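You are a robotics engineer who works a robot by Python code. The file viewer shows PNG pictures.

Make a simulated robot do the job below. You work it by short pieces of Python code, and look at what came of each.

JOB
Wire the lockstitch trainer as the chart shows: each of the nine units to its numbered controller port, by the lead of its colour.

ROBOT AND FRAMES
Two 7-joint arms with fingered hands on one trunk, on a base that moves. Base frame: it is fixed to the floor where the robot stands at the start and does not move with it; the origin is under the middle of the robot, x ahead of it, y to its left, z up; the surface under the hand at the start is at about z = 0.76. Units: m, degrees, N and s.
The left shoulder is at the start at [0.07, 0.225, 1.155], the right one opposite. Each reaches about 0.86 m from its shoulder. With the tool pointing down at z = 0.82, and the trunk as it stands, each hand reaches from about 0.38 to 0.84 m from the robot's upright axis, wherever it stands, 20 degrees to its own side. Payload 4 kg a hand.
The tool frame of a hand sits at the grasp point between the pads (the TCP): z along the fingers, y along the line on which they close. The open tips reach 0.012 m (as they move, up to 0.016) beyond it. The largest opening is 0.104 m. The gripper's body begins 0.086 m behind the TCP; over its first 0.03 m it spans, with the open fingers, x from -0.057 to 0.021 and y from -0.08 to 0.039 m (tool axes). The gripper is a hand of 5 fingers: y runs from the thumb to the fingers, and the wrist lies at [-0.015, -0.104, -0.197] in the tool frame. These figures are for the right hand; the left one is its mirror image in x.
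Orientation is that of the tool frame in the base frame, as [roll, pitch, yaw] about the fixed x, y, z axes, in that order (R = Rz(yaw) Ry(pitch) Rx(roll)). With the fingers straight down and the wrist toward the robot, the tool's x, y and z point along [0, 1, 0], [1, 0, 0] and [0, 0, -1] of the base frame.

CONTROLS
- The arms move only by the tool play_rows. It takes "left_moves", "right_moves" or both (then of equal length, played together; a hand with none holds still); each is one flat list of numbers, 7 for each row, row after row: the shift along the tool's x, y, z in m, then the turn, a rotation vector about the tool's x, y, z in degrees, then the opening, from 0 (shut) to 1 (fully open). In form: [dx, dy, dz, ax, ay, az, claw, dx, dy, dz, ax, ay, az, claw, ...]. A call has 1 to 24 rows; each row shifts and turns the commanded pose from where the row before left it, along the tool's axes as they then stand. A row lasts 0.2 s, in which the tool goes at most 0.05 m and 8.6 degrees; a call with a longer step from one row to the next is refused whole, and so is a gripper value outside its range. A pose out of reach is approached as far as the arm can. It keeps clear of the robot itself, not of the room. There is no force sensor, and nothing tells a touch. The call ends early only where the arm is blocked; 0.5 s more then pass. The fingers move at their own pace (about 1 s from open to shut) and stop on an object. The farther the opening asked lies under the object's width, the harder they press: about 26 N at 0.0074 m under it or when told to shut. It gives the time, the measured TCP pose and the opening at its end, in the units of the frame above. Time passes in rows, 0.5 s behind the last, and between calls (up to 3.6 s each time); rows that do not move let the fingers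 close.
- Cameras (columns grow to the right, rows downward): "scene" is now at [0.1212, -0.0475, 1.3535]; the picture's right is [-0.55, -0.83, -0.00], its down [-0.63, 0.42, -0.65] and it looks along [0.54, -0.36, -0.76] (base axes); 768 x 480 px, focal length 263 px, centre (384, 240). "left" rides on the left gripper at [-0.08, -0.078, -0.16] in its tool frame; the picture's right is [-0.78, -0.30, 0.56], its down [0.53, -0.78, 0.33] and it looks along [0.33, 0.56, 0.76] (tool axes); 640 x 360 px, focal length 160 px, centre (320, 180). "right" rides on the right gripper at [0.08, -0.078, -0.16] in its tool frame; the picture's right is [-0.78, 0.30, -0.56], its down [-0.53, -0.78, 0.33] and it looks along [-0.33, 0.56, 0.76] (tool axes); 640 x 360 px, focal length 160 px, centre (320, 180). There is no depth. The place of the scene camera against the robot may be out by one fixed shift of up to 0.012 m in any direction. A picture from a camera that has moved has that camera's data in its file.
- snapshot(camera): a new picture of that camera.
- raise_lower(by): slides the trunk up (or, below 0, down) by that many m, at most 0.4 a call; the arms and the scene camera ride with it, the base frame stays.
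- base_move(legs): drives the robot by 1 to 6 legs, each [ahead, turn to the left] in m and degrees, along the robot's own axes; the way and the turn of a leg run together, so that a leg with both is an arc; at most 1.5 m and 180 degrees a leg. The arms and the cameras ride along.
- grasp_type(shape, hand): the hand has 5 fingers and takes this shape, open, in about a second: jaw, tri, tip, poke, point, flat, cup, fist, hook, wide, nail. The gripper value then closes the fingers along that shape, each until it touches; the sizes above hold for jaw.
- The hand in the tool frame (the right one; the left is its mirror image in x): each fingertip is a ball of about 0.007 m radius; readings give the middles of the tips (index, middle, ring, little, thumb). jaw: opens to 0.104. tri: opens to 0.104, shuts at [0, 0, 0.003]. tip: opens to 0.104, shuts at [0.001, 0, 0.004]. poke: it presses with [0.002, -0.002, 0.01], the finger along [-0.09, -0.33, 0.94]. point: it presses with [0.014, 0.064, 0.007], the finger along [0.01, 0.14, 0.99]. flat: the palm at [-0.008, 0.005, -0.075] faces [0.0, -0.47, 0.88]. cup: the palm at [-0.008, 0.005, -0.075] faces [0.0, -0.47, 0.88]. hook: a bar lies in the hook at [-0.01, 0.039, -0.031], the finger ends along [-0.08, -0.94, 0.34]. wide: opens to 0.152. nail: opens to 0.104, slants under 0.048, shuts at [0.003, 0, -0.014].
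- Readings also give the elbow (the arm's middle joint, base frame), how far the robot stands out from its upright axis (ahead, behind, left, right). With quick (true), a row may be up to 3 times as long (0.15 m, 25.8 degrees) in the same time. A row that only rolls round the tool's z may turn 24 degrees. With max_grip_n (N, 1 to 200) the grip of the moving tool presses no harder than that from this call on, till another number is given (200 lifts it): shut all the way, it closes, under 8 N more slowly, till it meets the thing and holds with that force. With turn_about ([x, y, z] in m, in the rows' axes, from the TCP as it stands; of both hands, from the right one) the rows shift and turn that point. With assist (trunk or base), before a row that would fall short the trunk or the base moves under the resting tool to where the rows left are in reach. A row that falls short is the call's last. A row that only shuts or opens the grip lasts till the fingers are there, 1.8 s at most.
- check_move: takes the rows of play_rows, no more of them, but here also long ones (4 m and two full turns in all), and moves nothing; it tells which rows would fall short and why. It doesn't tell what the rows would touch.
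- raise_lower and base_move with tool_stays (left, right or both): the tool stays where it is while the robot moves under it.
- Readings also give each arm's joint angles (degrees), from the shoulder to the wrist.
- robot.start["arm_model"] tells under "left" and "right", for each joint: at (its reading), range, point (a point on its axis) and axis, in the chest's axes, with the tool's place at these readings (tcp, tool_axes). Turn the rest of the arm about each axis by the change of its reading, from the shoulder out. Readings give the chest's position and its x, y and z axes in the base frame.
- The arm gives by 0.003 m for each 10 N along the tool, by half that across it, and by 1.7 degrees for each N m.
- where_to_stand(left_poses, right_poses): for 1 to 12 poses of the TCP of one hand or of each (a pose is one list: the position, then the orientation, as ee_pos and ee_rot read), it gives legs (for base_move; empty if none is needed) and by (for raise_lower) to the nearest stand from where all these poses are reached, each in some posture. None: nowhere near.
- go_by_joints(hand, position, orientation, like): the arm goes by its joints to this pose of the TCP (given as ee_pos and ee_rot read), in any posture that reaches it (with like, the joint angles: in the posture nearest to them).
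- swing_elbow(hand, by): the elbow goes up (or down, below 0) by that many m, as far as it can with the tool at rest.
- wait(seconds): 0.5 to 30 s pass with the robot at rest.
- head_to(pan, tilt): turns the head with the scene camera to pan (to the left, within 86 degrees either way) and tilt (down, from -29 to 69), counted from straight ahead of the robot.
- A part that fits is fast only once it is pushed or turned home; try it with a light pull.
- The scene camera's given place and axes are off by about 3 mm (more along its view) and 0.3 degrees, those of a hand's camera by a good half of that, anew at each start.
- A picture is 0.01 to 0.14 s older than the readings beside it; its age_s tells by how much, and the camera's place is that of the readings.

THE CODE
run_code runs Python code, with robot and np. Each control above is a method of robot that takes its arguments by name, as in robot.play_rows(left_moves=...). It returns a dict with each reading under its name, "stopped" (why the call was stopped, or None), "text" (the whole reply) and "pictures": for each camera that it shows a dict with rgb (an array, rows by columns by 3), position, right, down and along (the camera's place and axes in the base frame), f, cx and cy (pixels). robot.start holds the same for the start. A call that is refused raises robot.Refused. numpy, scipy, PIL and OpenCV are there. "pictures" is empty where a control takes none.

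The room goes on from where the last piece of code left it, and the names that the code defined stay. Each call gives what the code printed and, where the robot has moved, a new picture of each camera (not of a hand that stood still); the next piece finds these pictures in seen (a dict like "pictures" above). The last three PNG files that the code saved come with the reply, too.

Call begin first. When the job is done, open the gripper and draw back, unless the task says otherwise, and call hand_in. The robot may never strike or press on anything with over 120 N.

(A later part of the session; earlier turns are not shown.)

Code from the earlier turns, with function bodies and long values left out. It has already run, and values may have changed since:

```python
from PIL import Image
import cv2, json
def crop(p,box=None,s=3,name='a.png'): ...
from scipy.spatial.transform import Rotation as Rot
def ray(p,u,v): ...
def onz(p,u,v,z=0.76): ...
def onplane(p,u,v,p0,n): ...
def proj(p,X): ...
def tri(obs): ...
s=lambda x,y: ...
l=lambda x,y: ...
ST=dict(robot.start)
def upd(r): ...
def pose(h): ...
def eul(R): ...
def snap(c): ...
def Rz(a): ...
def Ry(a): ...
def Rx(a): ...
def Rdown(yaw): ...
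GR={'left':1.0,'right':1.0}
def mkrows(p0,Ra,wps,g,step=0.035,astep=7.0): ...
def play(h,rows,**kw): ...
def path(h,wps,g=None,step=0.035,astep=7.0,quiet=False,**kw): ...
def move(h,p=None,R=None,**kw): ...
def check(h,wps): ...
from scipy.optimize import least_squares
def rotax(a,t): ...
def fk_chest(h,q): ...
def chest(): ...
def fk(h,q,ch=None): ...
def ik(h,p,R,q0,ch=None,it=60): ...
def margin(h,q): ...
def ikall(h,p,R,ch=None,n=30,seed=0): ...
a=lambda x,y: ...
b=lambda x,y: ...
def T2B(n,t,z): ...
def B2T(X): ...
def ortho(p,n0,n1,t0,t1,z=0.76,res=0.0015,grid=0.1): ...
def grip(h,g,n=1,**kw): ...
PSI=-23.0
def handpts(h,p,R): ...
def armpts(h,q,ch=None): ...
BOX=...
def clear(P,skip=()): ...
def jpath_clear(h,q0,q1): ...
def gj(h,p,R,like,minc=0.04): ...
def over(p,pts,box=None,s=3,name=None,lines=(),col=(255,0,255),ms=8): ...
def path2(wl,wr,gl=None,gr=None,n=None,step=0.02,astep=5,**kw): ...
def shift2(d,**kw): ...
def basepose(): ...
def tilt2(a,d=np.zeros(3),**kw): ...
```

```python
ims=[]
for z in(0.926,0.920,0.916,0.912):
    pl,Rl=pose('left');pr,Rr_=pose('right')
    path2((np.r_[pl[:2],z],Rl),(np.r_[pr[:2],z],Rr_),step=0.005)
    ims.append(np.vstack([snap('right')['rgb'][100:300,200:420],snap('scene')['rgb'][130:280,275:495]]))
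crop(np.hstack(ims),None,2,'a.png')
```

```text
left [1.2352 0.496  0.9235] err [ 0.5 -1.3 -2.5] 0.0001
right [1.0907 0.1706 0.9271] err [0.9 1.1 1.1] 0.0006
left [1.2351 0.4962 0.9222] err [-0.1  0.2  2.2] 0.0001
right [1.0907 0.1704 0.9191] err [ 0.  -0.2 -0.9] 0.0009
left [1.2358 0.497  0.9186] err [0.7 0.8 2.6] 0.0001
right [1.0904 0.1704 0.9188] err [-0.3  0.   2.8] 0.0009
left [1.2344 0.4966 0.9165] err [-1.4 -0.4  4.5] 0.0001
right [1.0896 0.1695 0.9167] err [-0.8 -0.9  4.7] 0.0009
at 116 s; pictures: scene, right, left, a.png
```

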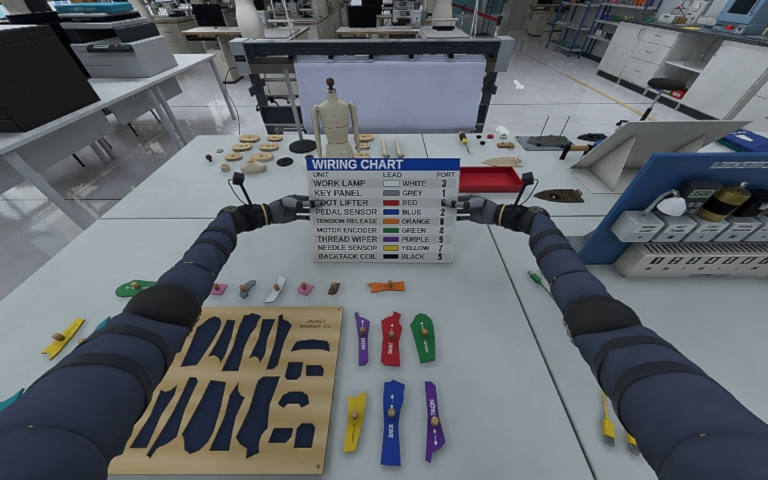

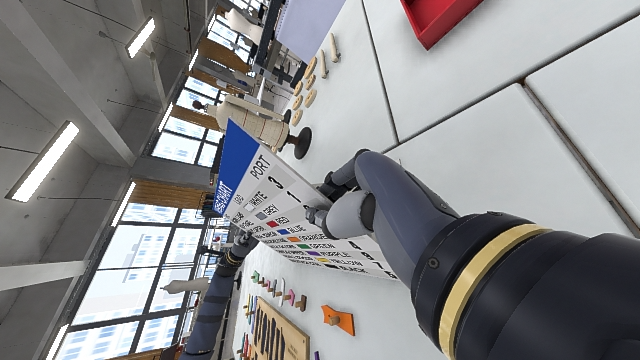

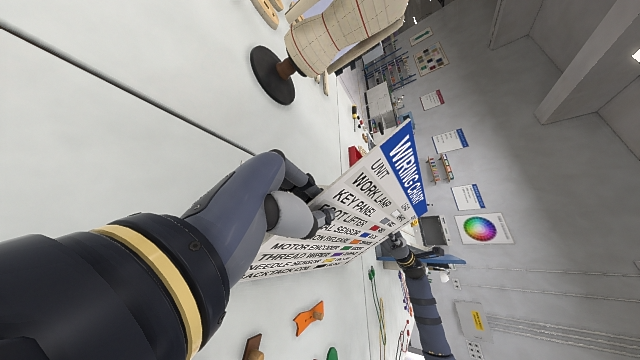

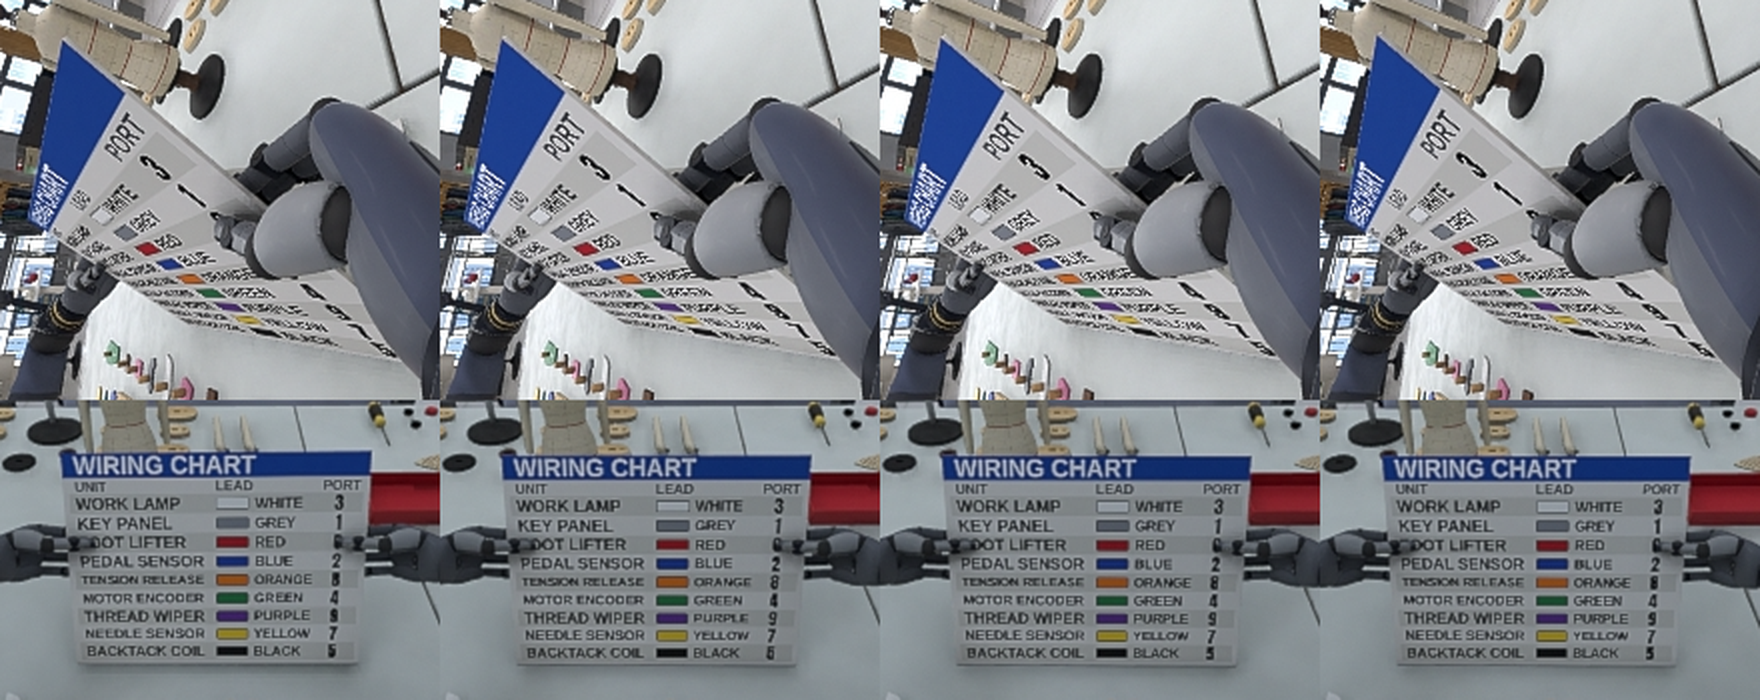

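```python
shift2(np.array([0,0,0.003]),n=2)
PARK=dict(left=pose('left'),right=pose('right'),base=basepose(),chest=chest(),ql=ST['left_joint angles'],qr=ST['right_joint angles'])
shift2(np.zeros(3),gl=0.5,gr=0.5,n=5,max_grip_n=200)
pl,Rl=pose('left');pr,Rr_=pose('right')
path2((pl+T2B(0,0.065,0),Rl),(pr+T2B(0,-0.065,0),Rr_),step=0.015)
shift2(T2B(-0.16,0,0.04),step=0.025)
PARK['pic']=snap('scene')
upd(robot.raise_lower(by=0.14))
r=upd(robot.base_move(legs=[[-0.2,0]]));print(basepose(),ST['stands out'])
```

```text
left [1.2347 0.4967 0.9167] err [ 0.3  0.1 -2.8] 0.0001
right [1.0894 0.1695 0.9164] err [-0.2  0.  -3.3] 0.0008
left [1.2343 0.4983 0.9125] err [-0.4  1.6 -4.2] 0.0511
right [1.0892 0.1705 0.9124] err [-0.2  1.  -4. ] 0.0519
left [1.2503 0.5391 0.9132] err [ -9.4 -19.    0.7] 0.0511
right [1.0689 0.1216 0.9119] err [ 5.1 10.9 -0.5] 0.0519
left [1.1048 0.6024 0.9517] err [ 1.8  0.8 -1.5] 0.0511
right [0.924  0.1842 0.9537] err [2.4 0.1 1.8] 0.0519
(array([-0.0024,  0.7588]), np.float64(-0.10379729912383695)) [0.634, 0.27, 0.552, 0.528]
at 127 s; pictures: scene, right, left
```

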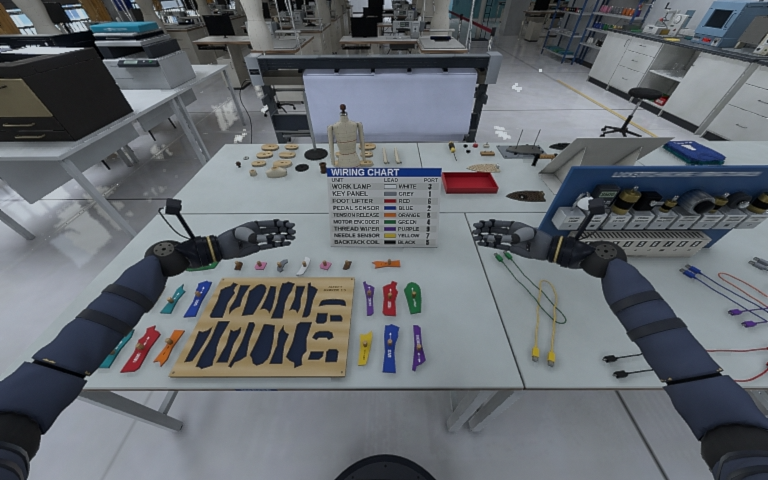

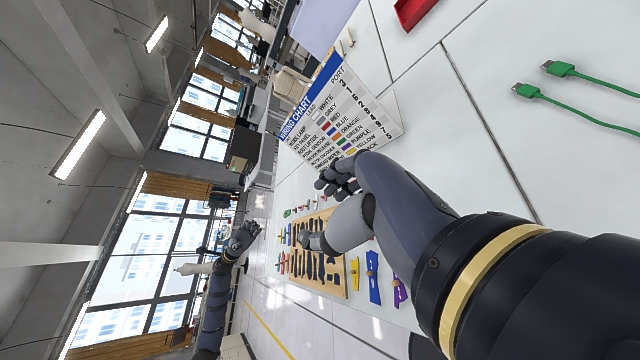

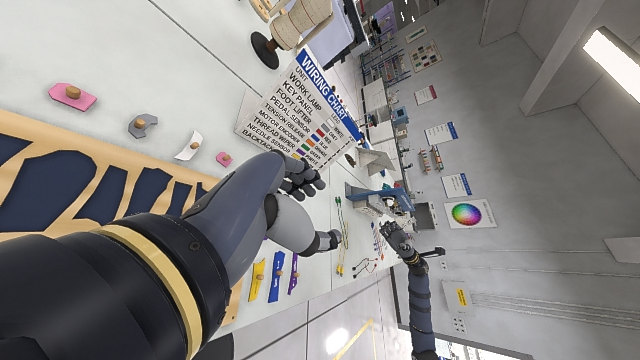

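```python
shift2(T2B(-0.1,0,0.05),step=0.03)
r=upd(robot.base_move(legs=[[0,-88],[0.92,0]]));print(basepose())
b=basepose()
r=upd(robot.base_move(legs=[[0,float(-b[1]*0.975)]]));print(basepose())
b=basepose()
r=upd(robot.base_move(legs=[[float(0.13-b[0][0]),0]]));print(basepose(),ST['stands out'])
```

```text
left [0.8304 0.7213 1.1407] err [ 4.7 -1.9 -4.4] 0.0511
right [0.6494 0.3033 1.1459] err [ 5.  -2.1 -0.4] 0.0519
(array([ 0.0292, -0.1659]), np.float64(-88.41307406165875))
(array([ 0.0296, -0.1671]), np.float64(-3.9109740863447584))
(array([ 0.1328, -0.1739]), np.float64(-3.944301211750936)) [0.539, 0.27, 0.606, 0.579]
at 143 s; pictures: scene, right, left
```

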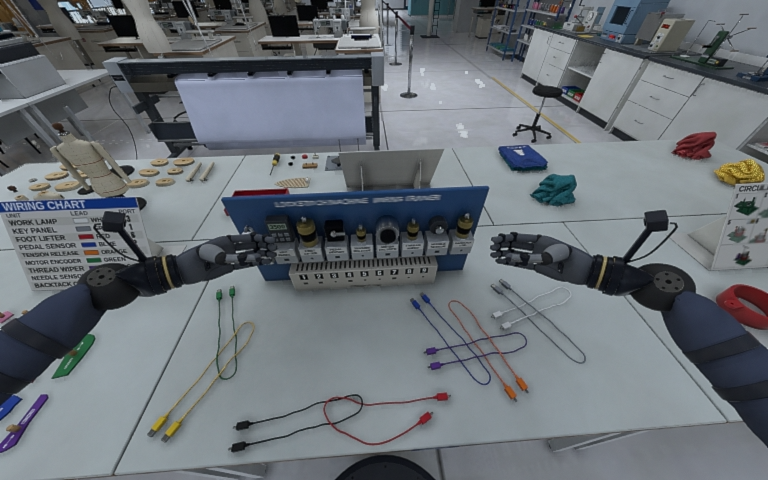

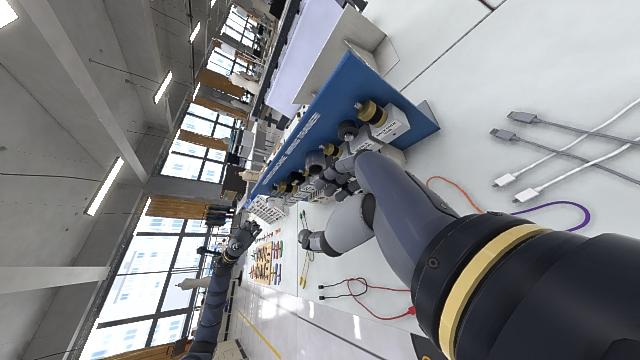

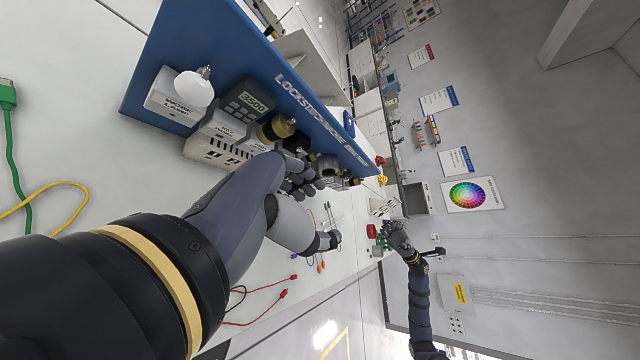

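```python
del BOX['chart']
BOX['chart']=([0.84,0.54,0.76],[1.05,0.98,1.03])
BOX['card2']=([0.76,-1.9,0.76],[0.98,-1.36,1.05])
r=upd(robot.base_move(legs=[[0,3.8]]));print(basepose())
upd(robot.raise_lower(by=-0.08));print(ST['chest position'])
def Rplug(h,head=0,a=42):
    c,s_=np.cos(np.radians(a)),np.sin(np.radians(a))
    if h=='right': M=np.array([[-c,0,-s_],[0,1,0],[s_,0,-c]]).T
    else: M=np.array([[c,0,s_],[0,-1,0],[s_,0,-c]]).T
    return Rz(PSI+head)@M
for h,t in(('right',-0.3),('left',-0.05)):
    for q in ikall(h,T2B(0.77,t,0.81),Rplug(h))[:8]: print(h,np.round(q),margin(h,q).min().round(),B2T(fk(h,q)[2][3]))
print(ST['left_joint angles'],ST['right_joint angles'])
```

```text
(array([ 0.1311, -0.1738]), np.float64(-0.21664685409137618))
[0.0522, -0.2106, 1.2214]
right [  38.   32.  -51.   80. -111.   35.   97.] 53.0 [ 0.3839 -0.5625  1.0017]
right [ 29.  24. -33.  80.  61. -46. -90.] 47.0 [ 0.362  -0.523   0.9621]
right [ 26.  19. -24.  80.  57. -52. -95.] 42.0 [ 0.3532 -0.4967  0.9459]
right [  26.   18.  -23.   80. -124.   52.   85.] 40.0 [ 0.3521 -0.4927  0.9439]
right [ 25.  17. -21.  80.  55. -53. -96.] 40.0 [ 0.3506 -0.4866  0.9411]
right [  25.   17.  -21.   80. -125.   54.   84.] 39.0 [ 0.3505 -0.4864  0.941 ]
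right [  77.   35. -118.   80.  -41.    0.   70.] 29.0 [ 0.4689 -0.5768  1.152 ]
right [  77.   35. -118.   80.  -15.    0.   44.] 29.0 [ 0.4689 -0.5767  1.1521]
left [  37.   33.  -51.   80. -112.   35.   98.] 52.0 [0.3858 0.2154 1.0017]
left [ 29.  24. -33.  80.  60. -46. -90.] 47.0 [0.3627 0.1745 0.9606]
left [ 26.  19. -24.  80.  56. -51. -94.] 42.0 [0.354 0.149 0.945]
left [ 25.  17. -21.  80.  55. -53. -96.] 40.0 [0.3514 0.1393 0.9404]
left [  25.   18.  -23.   80. -125.   52.   85.] 39.0 [0.3526 0.144  0.9425]
left [  25.   17.  -21.   80. -125.   53.   84.] 39.0 [0.3512 0.1384 0.94  ]
left [  77.   36. -117.   80.   55.   -1.  -27.] 30.0 [0.4693 0.2305 1.1486]
left [  76.   36. -116.   80. -115.    1.  142.] 30.0 [0.4684 0.2312 1.1471]
[-3.9, 67.8, -5.0, 112.3, 132.6, -35.2, 37.7] [-5.0, 57.1, 3.5, 113.8, 116.5, -43.5, 49.6]
at 146 s; pictures: scene, right, left
```

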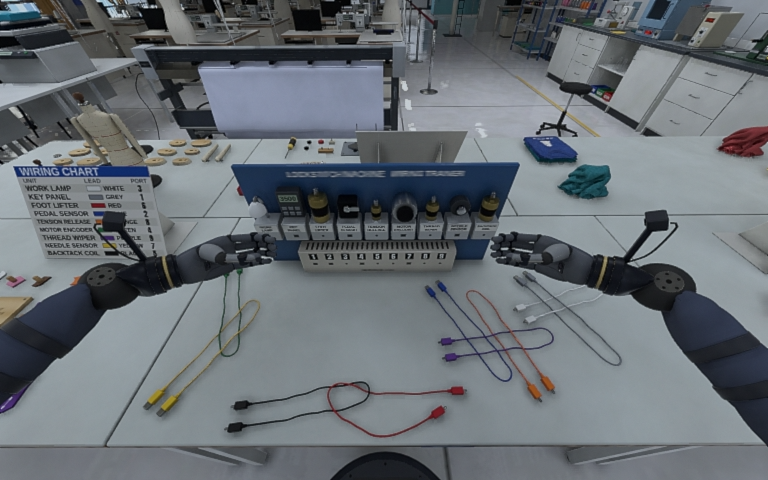

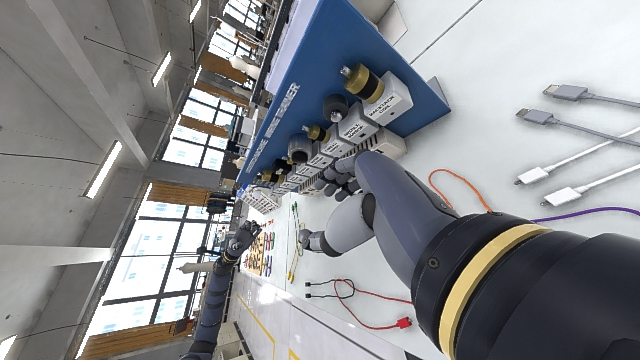

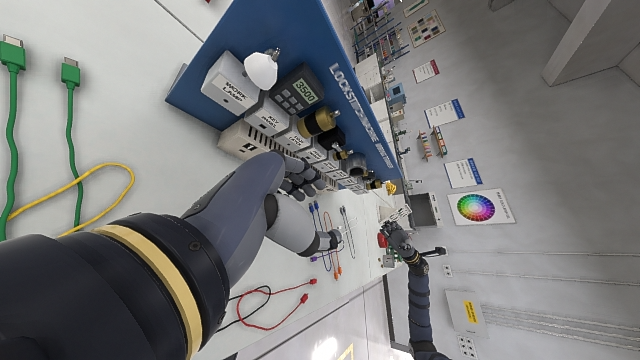

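```python
class Short(Exception): pass
def path(h,wps,g=None,step=0.035,astep=7.0,quiet=True,tol=0.008,**kw):
    if g is not None: GR[h]=g
    p,R=pose(h)
    w=[];Rp=R;pp=p
    for a,b in wps:
        pp=pp if a is None else np.array(a,float); Rp=Rp if b is None else b; w.append((pp,Rp))
    r=play(h,mkrows(p,R,w,GR[h],step,astep),**kw)
    p,R=pose(h)
    e=p-w[-1][0];ea=np.degrees(np.linalg.norm(Rot.from_matrix(R.T@w[-1][1]).as_rotvec()))
    if not quiet or np.linalg.norm(e)>0.005: print(h,'at T',B2T(p),'err mm',np.round(B2T(e)*1000,1),'deg %.1f'%ea,'w',ST[h+'_grip_width'],'q',ST[h+'_joint angles'])
    if r.get('stopped') or np.linalg.norm(e)>tol or ea>3: print(r['text'][:400]); raise Short()
    return r
for h in('left','right'): upd(robot.grasp_type(shape='tip',hand=h))
GR['left']=GR['right']=0.3
move('left',T2B(0.56,0.15,1.08));move('right',T2B(0.56,-0.5,1.08))
gj('left',T2B(0.58,0.12,1.03),Rplug('left'),[29,40,-33,100,60,-46,-90])
gj('right',T2B(0.58,-0.46,1.03),Rplug('right'),[29,40,-33,100,60,-46,-90])
move('left',T2B(0.72,0.0,0.87),quiet=False);move('right',T2B(0.72,-0.34,0.87),quiet=False)
```

```text
right at T [ 0.5652 -0.5011  1.0816] err mm [ 5.2 -1.1  1.6] deg 0.1 w 0.0319 q [-19.2, 55.8, 27.4, 106.9, 126.8, -60.7, 41.1]
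gj left [-19.  72.  21. 129.  95. -51. -77.] e 0.0000 {'table': np.float64(0.235), 'trainer': np.float64(0.158), 'chart': np.float64(0.367), 'card2': np.float64(1.43)}
  -> [0.5816, -0.1159, 1.0316] [-17.6, 71.1, 21.3, 129.1, 94.5, -52.1, -77.1]
gj right [-17.  75.  18. 129.  95. -48. -76.] e 0.0001 {'table': np.float64(0.24), 'trainer': np.float64(0.154), 'chart': np.float64(0.978), 'card2': np.float64(0.675)}
  -> [0.3536, -0.6521, 1.0291] [-15.1, 73.3, 17.0, 129.5, 94.0, -49.7, -75.7]
left at T [ 0.7208 -0.002   0.8699] err mm [ 0.8 -2.  -0.1] deg 0.0 w 0.032 q [25.4, 39.8, -33.7, 99.0, 64.4, -47.3, -78.2]
right at T [ 0.7186 -0.3377  0.8687] err mm [-1.4  2.3 -1.3] deg 0.0 w 0.0324 q [25.8, 38.3, -34.2, 98.8, 63.2, -47.8, -77.9]
at 162 s; pictures: scene, right, left
```

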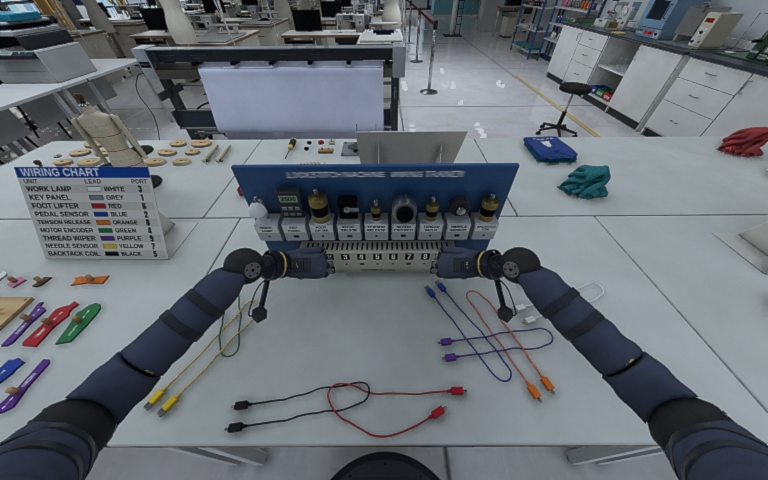

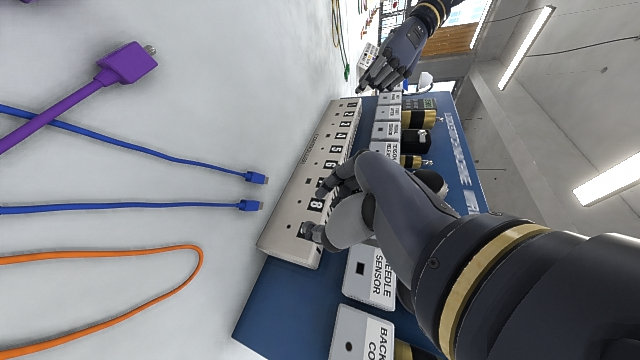

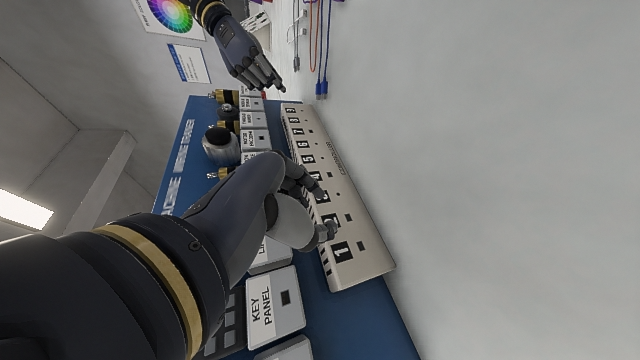

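```python
SV=[]
def keep(h,tag=''):
    p=snap(h);p=dict(p);p['h']=h;p['tag']=tag;p['tcp']=pose(h) if h!='scene' else None;SV.append(p);return p
move('left',T2B(0.66,0.2,0.95))
for z,ts in((0.87,(-0.34,-0.24,-0.14,-0.04)),(1.0,(-0.04,-0.14,-0.24,-0.34,-0.44))):
    for t in ts:
        move('right',T2B(0.73,t,z));keep('right')
move('right',T2B(0.66,-0.54,0.97))
for z,ts in((0.87,(0.0,-0.1,-0.2,-0.3)),(1.0,(-0.3,-0.2,-0.1,0.0,0.1))):
    for t in ts:
        move('left',T2B(0.73,t,z));keep('left')
def face(p,n,t0,t1,z0,z1,res=0.0005,psi=None):
    ts=np.arange(t1,t0,-res);zs=np.arange(z1,z0,-res);TT,ZZ=np.meshgrid(ts,zs)
    X=np.stack([np.full_like(TT,n),TT,ZZ],-1)@Rz(PSI if psi is None else psi).T
    uv=proj(p,X).astype(np.float32);uv[((X-p['position'])@p['along'])<=0.01]=-10
    return cv2.remap(p['rgb'],uv[...,0]-0.5,uv[...,1]-0.5,cv2.INTER_CUBIC)
Image.fromarray(np.vstack([face(SV[i],0.795,-0.56,0.22,0.76,0.87) for i in(0,2,9,11)])).save('a.png')
Image.fromarray(np.vstack([face(SV[i],0.795,-0.56,0.22,0.88,0.99) for i in(4,6,8,13,15,17)])).save('b.png')
```

```text
at 185 s; pictures: scene, right, left, a.png, b.png
```

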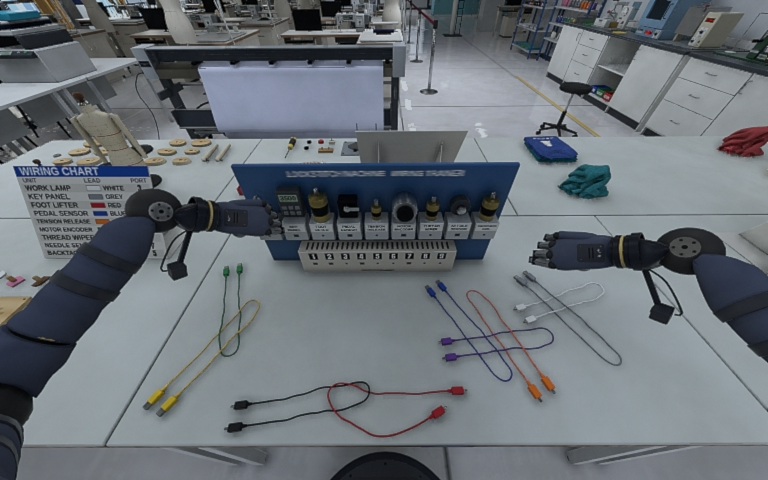

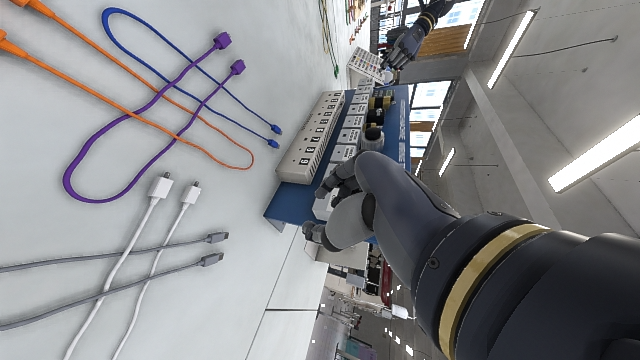

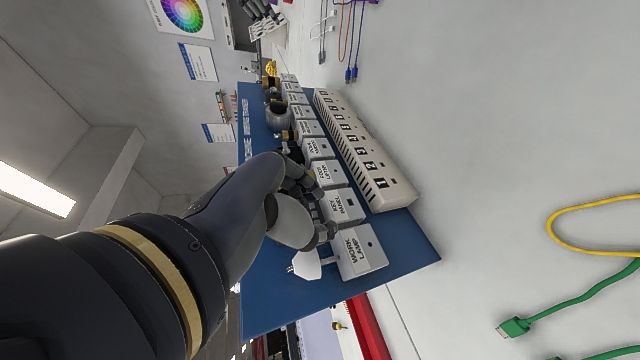

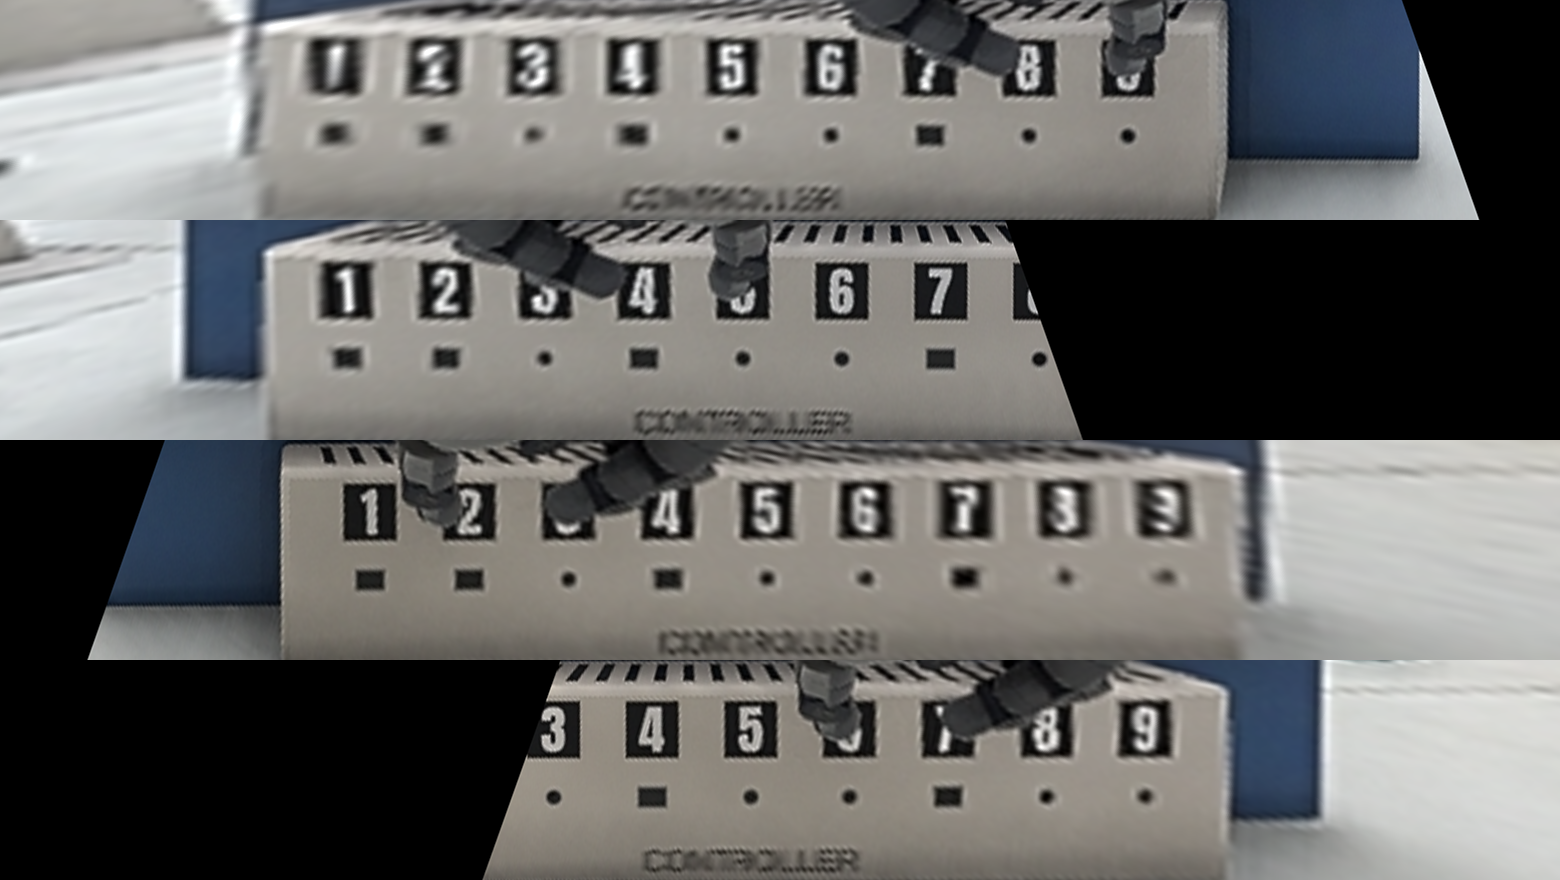

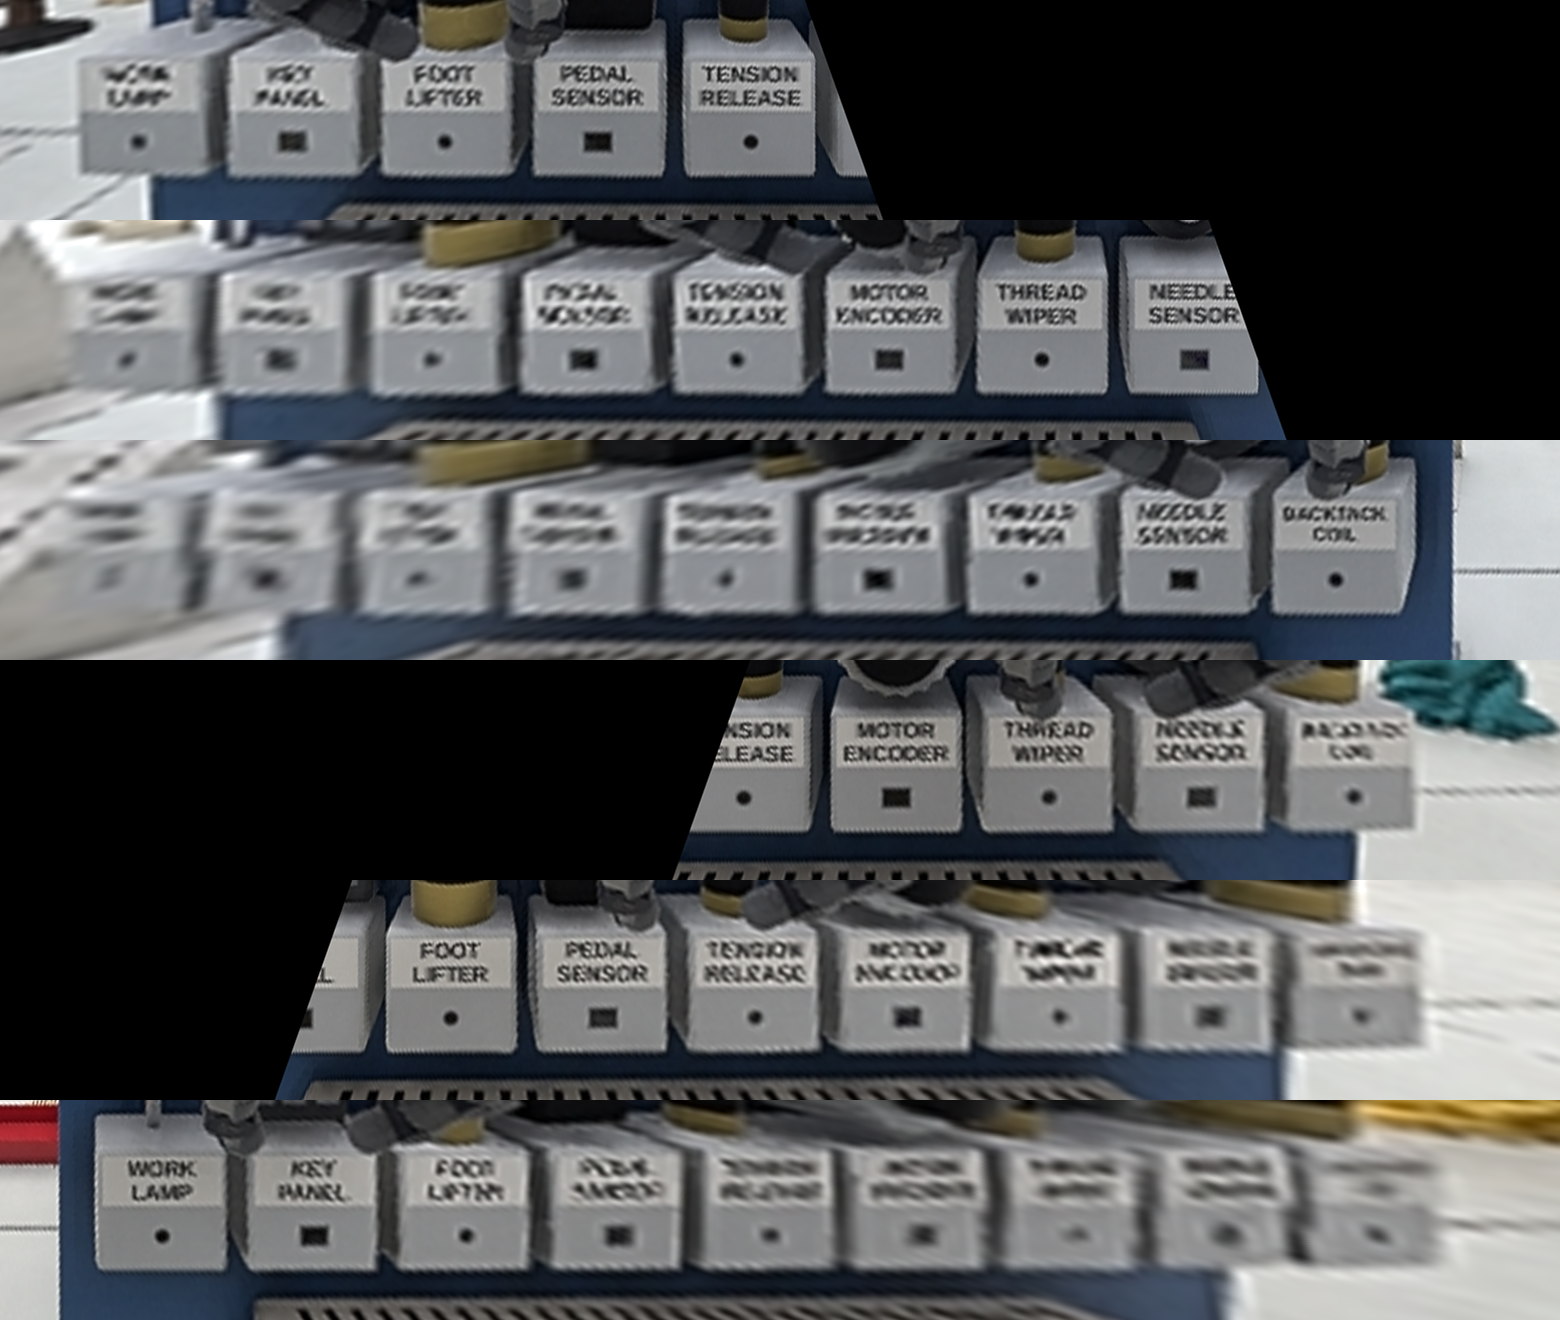

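```python
from scipy import ndimage as ndi
TM=dict(n=0.788,nu=0.788,psi=0.0,t0=-0.157,tu=-0.157,zp=0.805,zu=0.925,pp=0.048,pu=0.074)
RECT={('p',1),('p',2),('p',4),('p',7),('u',2),('u',4),('u',6),('u',8)}
def sock(k,M=None):
    M=M or TM
    if k[0]=='p': dt=(5-k[1])*M['pp'];n=M['n'];t=M['t0'];z=M['zp']
    else: dt=(5-k[1])*M['pu'];n=M['nu'];t=M['tu'];z=M['zu']
    a=np.radians(M['psi']);return T2B(n-np.sin(a)*dt,t+np.cos(a)*dt,z)
KEYS=[(a,i) for a in 'pu' for i in range(1,10)]
def gray(p): return p['rgb'].astype(np.float32).mean(2)
def patch(p,X,w,hh,res=0.0004,g=None):
    ts=np.arange(w,-w-1e-9,-res);zs=np.arange(hh,-hh-1e-9,-res);TT,ZZ=np.meshgrid(ts,zs)
    P=X+np.stack([0*TT,TT,ZZ],-1)@Rz(PSI+TM['psi']).T
    uv=proj(p,P).astype(np.float32)
    ok=uv[...,0].min()>1 and uv[...,0].max()<p['rgb'].shape[1]-1 and uv[...,1].min()>1 and uv[...,1].max()<p['rgb'].shape[0]-1 and ((P-p['position'])@p['along']).min()>0.02
    return cv2.remap(gray(p) if g is None else g,uv[...,0]-0.5,uv[...,1]-0.5,cv2.INTER_LINEAR),P,ok
def detect_sock(p,k,w=0.017,hh=0.012):
    X=sock(k);d=X-p['position']
    if np.linalg.norm(d)>0.42: return None
    im,P,ok=patch(p,X,w,hh)
    if not ok: return None
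    bg=np.percentile(im,65);dark=np.clip((bg-im)/bg,0,1)
    if bg<80: return None
    lab,n=ndi.label(dark>0.35)
    best=None
    for i in range(1,n+1):
        m=lab==i
        if m[0].any() or m[-1].any() or m[:,0].any() or m[:,-1].any(): continue
        A=m.sum()*0.16;exp=135 if k in RECT else 38
        if not 0.6*exp<A<1.5*exp: continue
        m2=ndi.binary_dilation(m,iterations=3);wt=np.clip(dark-0.1,0,0.45)*m2
        C=(P*wt[...,None]).sum((0,1))/wt.sum()
        best=(proj(p,C),A)
    return best
OBS=[]
for i,p in enumerate(SV):
    for k in KEYS:
        d=detect_sock(p,k)
        if d: OBS.append((i,k,d[0],d[1]))
print(len(OBS),[sum(o[0]==i for o in OBS) for i in range(len(SV))])
def adj(p,x):
    C=np.column_stack([p['right'],p['down'],p['along']]);C2=C@Rot.from_rotvec(x[3:]).as_matrix()
    q=dict(p);q['position']=p['position']+C@x[:3];q['right'],q['down'],q['along']=C2.T;return q
names=list(TM)
def resid(x,full=False):
    M=dict(zip(names,x[:9]));mo={'right':x[9:15],'left':x[15:21]};per=x[21:].reshape(-1,6)
    cams=[adj(p,mo[p['h']]+per[i]) for i,p in enumerate(SV)]
    r=np.array([proj(cams[i],sock(k,M))-uv for i,k,uv,A in OBS])
    if full: return r
    return np.r_[r.ravel()/0.12,(x[9:21].reshape(2,6)/([0.002]*3+[0.003]*3)).ravel(),(per/([0.0007]*3+[0.002]*3)).ravel()]
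x0=np.r_[[TM[n] for n in names],np.zeros(12+6*len(SV))]
sol=least_squares(resid,x0,loss='soft_l1',x_scale=np.r_[[0.001,0.001,0.1],np.full(len(x0)-3,0.001)])
print(dict(zip(names,np.round(sol.x[:9],5))));print('mount',sol.x[9:21].reshape(2,6)*1000)
rr=resid(sol.x,True);print('rms',rr.std(0),np.abs(rr).max());print(np.round(sol.x[21:].reshape(-1,6)*1000,1))
```

```text
175 [9, 10, 10, 7, 11, 12, 12, 9, 6, 9, 12, 10, 5, 10, 13, 12, 11, 7]
{'n': np.float64(0.78827), 'nu': np.float64(0.78836), 'psi': np.float64(0.05136), 't0': np.float64(-0.15407), 'tu': np.float64(-0.15407), 'zp': np.float64(0.80501), 'zu': np.float64(0.92491), 'pp': np.float64(0.04796), 'pu': np.float64(0.07394)}
mount [[ 0.513   0.4594  0.1048  0.2649 -1.7618 -0.3997]
 [ 0.5749 -0.2259 -0.2927 -1.3737  0.9441  1.3894]]
rms [0.0289 0.0295] 0.1115328813555152
[[-0.5 -0.3  0.7  0.5 -2.2 -0.2]
 [-0.2 -1.9  0.7 -0.6 -0.5  1.2]
 [ 0.2  0.3 -0.2 -0.3 -1.2  0.2]
 [ 0.2  0.2 -0.2  0.   0.3 -0.1]
 [ 0.6  0.   0.2 -0.7  1.3 -0.2]
 [-0.2  0.2 -0.3  1.1 -0.  -1.5]
 [-0.4  0.6  0.   0.3  1.2  0.5]
 [ 0.2  0.  -1.1  0.1 -0.7  0.1]
 [ 0.3 -0.2  0.1 -0.2  0.5 -0.2]
 [-0.8  0.9  0.2 -1.3  0.1  2.2]
 [-1.4 -0.  -0.7  0.2 -0.9  0. ]
 [-0.1 -0.2  0.   0.4 -0.6 -0.1]
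 [ 0.4 -0.1  0.  -0.1  1.3  0.1]
 [ 0.1  0.1  1.5  0.3 -0.4 -0.3]
 [ 0.5 -0.3 -1.1 -1.1  1.3 -0.2]
 [-0.2 -0.3  0.8  1.3 -0.4  0.1]
 [ 0.1 -0.  -0.1  0.6 -0.5 -0.1]
 [ 0.7  0.3 -0.3 -1.1  0.8 -0.4]]
at 185 s; pictures: none, as the robot has not moved
```

```python
Mfit=dict(zip(names,sol.x[:9]));c5=sock(('p',5),Mfit)
PSI=PSI+Mfit['psi'];c=B2T(c5)
TM=dict(n=c[0],nu=c[0],psi=0.0,t0=c[1],tu=c[1],zp=0.805,zu=0.925,pp=0.048,pu=0.074);print(PSI,TM)
MOUNT={'right':sol.x[9:15],'left':sol.x[15:21],'scene':np.zeros(6)}
def snap(c):
    r=robot.snapshot(camera=c);upd(r);p=adj(r['pictures'][c],MOUNT[c]);p['h']=c
    p['tcp']=pose(c) if c!='scene' else None
    return p
move('left',T2B(0.62,0.25,1.0))
PV=[]
for n,t in((0.72,-0.60),(0.72,-0.52),(0.76,-0.38),(0.70,-0.30),(0.62,-0.33),(0.55,-0.30)):
    move('right',T2B(n,t,0.87));move('right',T2B(n,t,0.80));PV.append(snap('right'));move('right',T2B(n,t,0.87))
crop(np.vstack([np.hstack([p['rgb'][:,:330] for p in PV[:3]]),np.hstack([p['rgb'][:,:330] for p in PV[3:]])]),None,1.9,'a.png')
```

```text
-22.948640326835907 {'n': np.float64(0.7881268068259967), 'nu': np.float64(0.7881268068259967), 'psi': 0.0, 't0': np.float64(-0.15477866770658952), 'tu': np.float64(-0.15477866770658952), 'zp': 0.805, 'zu': 0.925, 'pp': 0.048, 'pu': 0.074}
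at 207 s; pictures: scene, right, left, a.png
```

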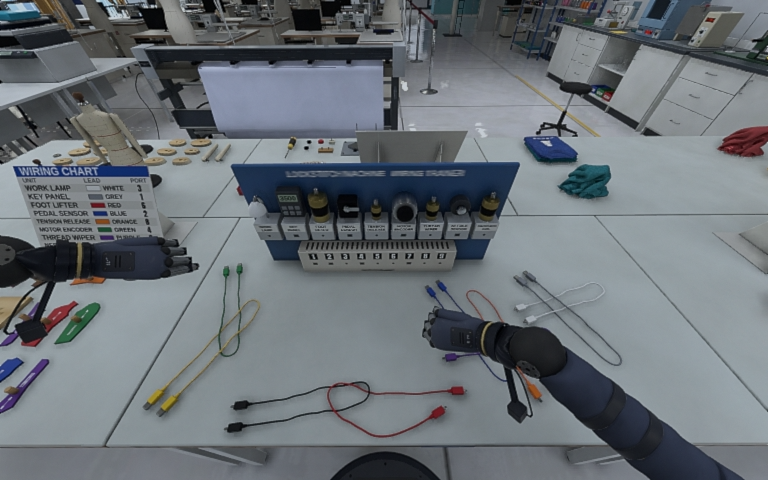

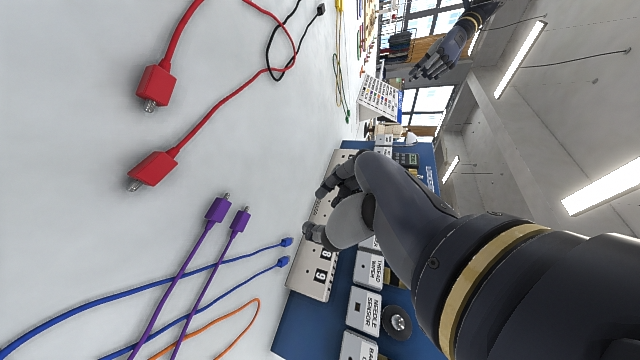

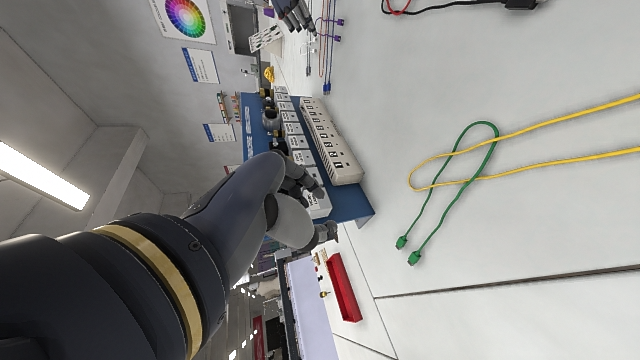

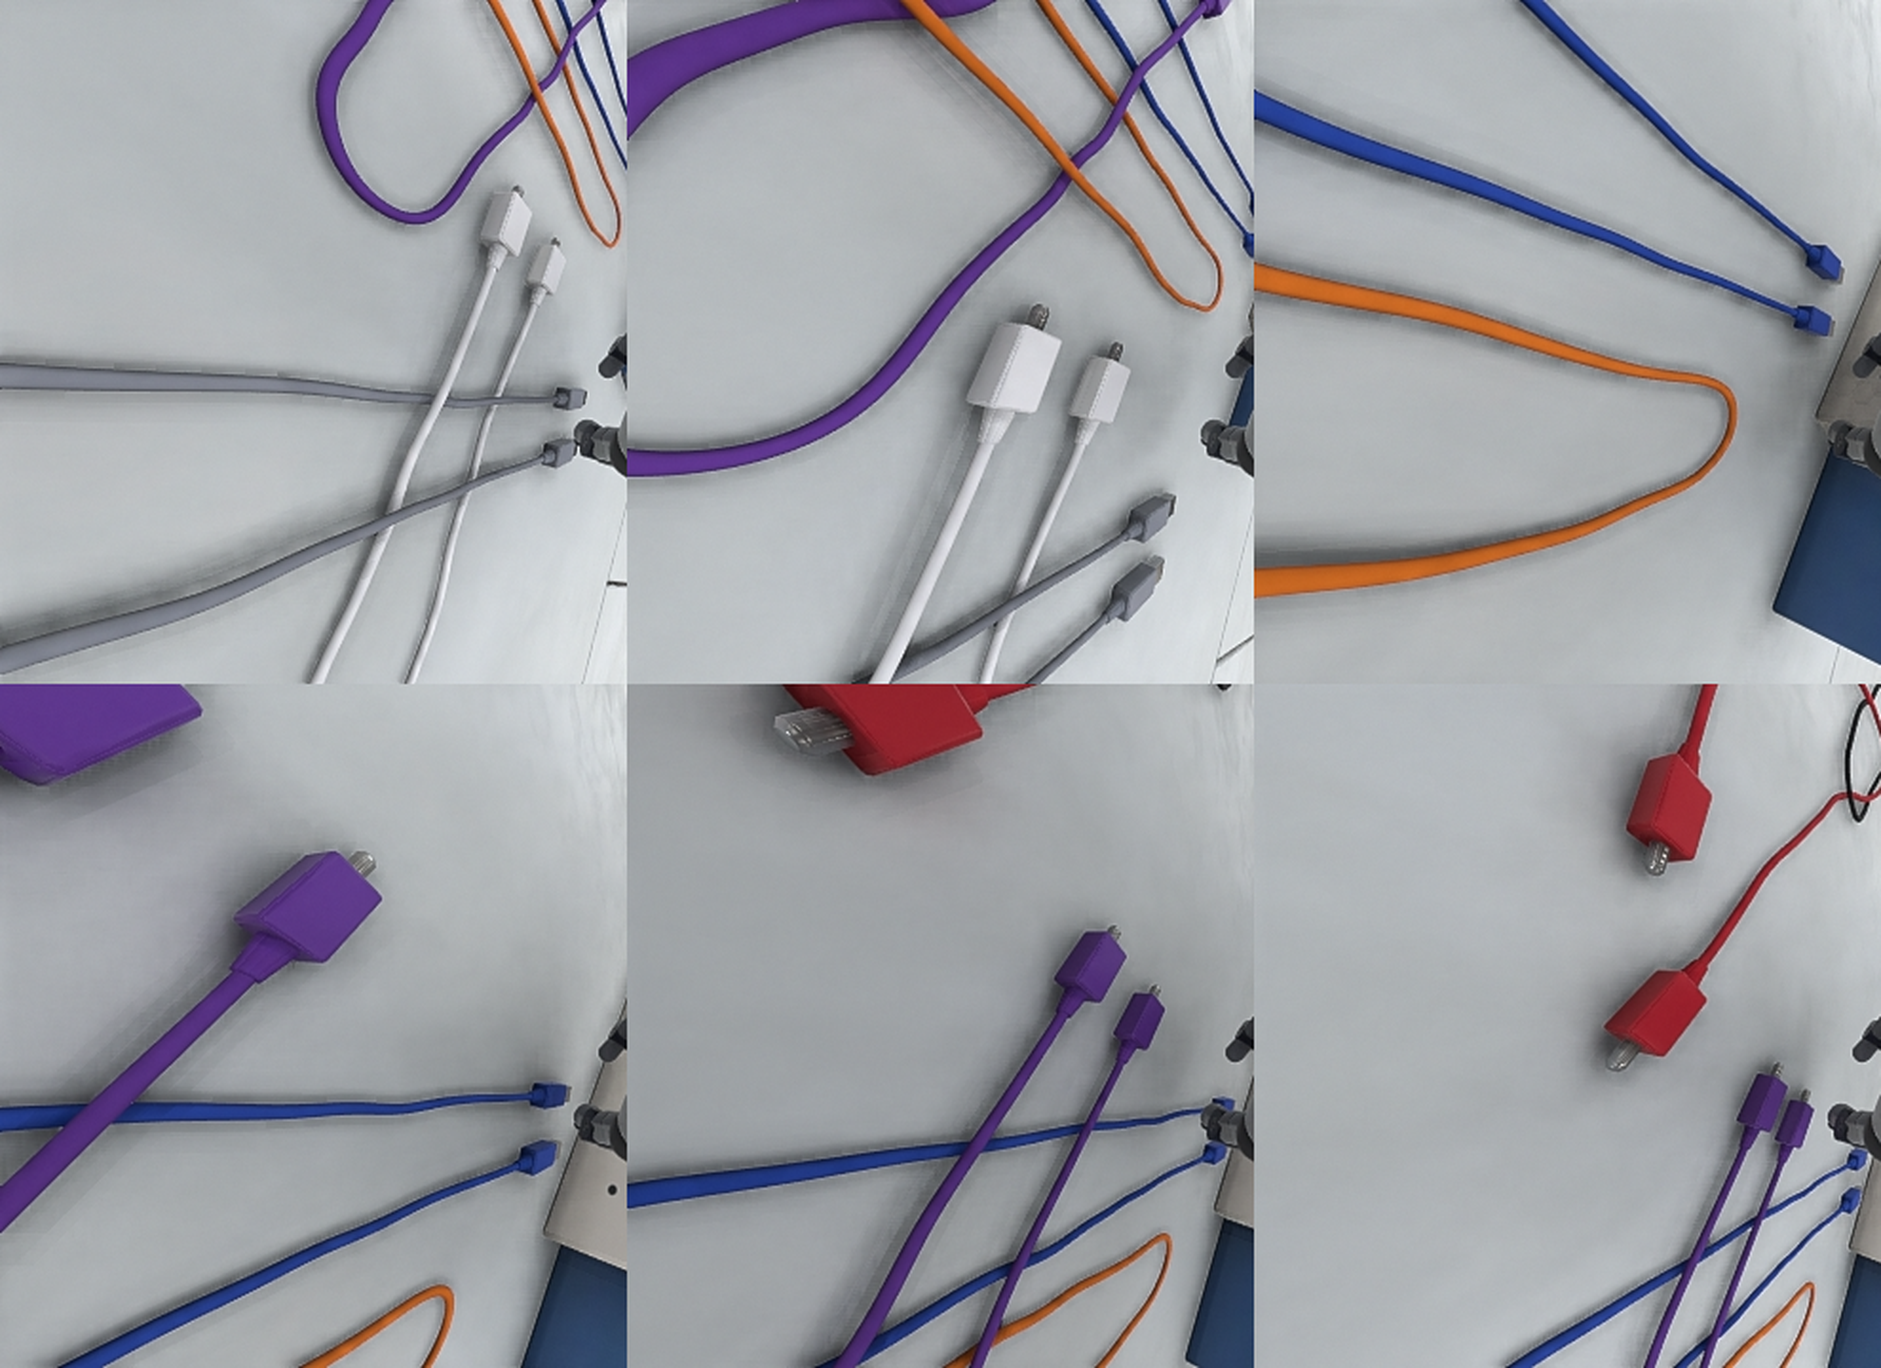

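```python
def gridcrop(p,box,s,step=10):
    im=np.array(Image.fromarray(p['rgb']).crop(box).resize((int((box[2]-box[0])*s),int((box[3]-box[1])*s)),Image.BICUBIC))
    for x in range((box[0]//step+1)*step,box[2],step):
        X=int((x-box[0])*s);cv2.line(im,(X,0),(X,6),(0,0,0),1);cv2.putText(im,str(x),(X-12,18),0,0.4,(0,0,0),1)
    for y in range((box[1]//step+1)*step,box[3],step):
        Y=int((y-box[1])*s);cv2.line(im,(0,Y),(6,Y),(0,0,0),1);cv2.putText(im,str(y),(8,Y+4),0,0.4,(0,0,0),1)
    return im
Image.fromarray(np.hstack([gridcrop(PV[3],(110,75,210,175),8),gridcrop(PV[5],(110,110,210,210),8)])).save('a.png')
Image.fromarray(np.hstack([gridcrop(PV[1],(245,250,305,340),9),gridcrop(PV[2],(270,115,330,205),9),gridcrop(PV[3],(260,195,320,285),9)])).save('b.png')
```

```text
at 207 s; pictures: a.png, b.png
```

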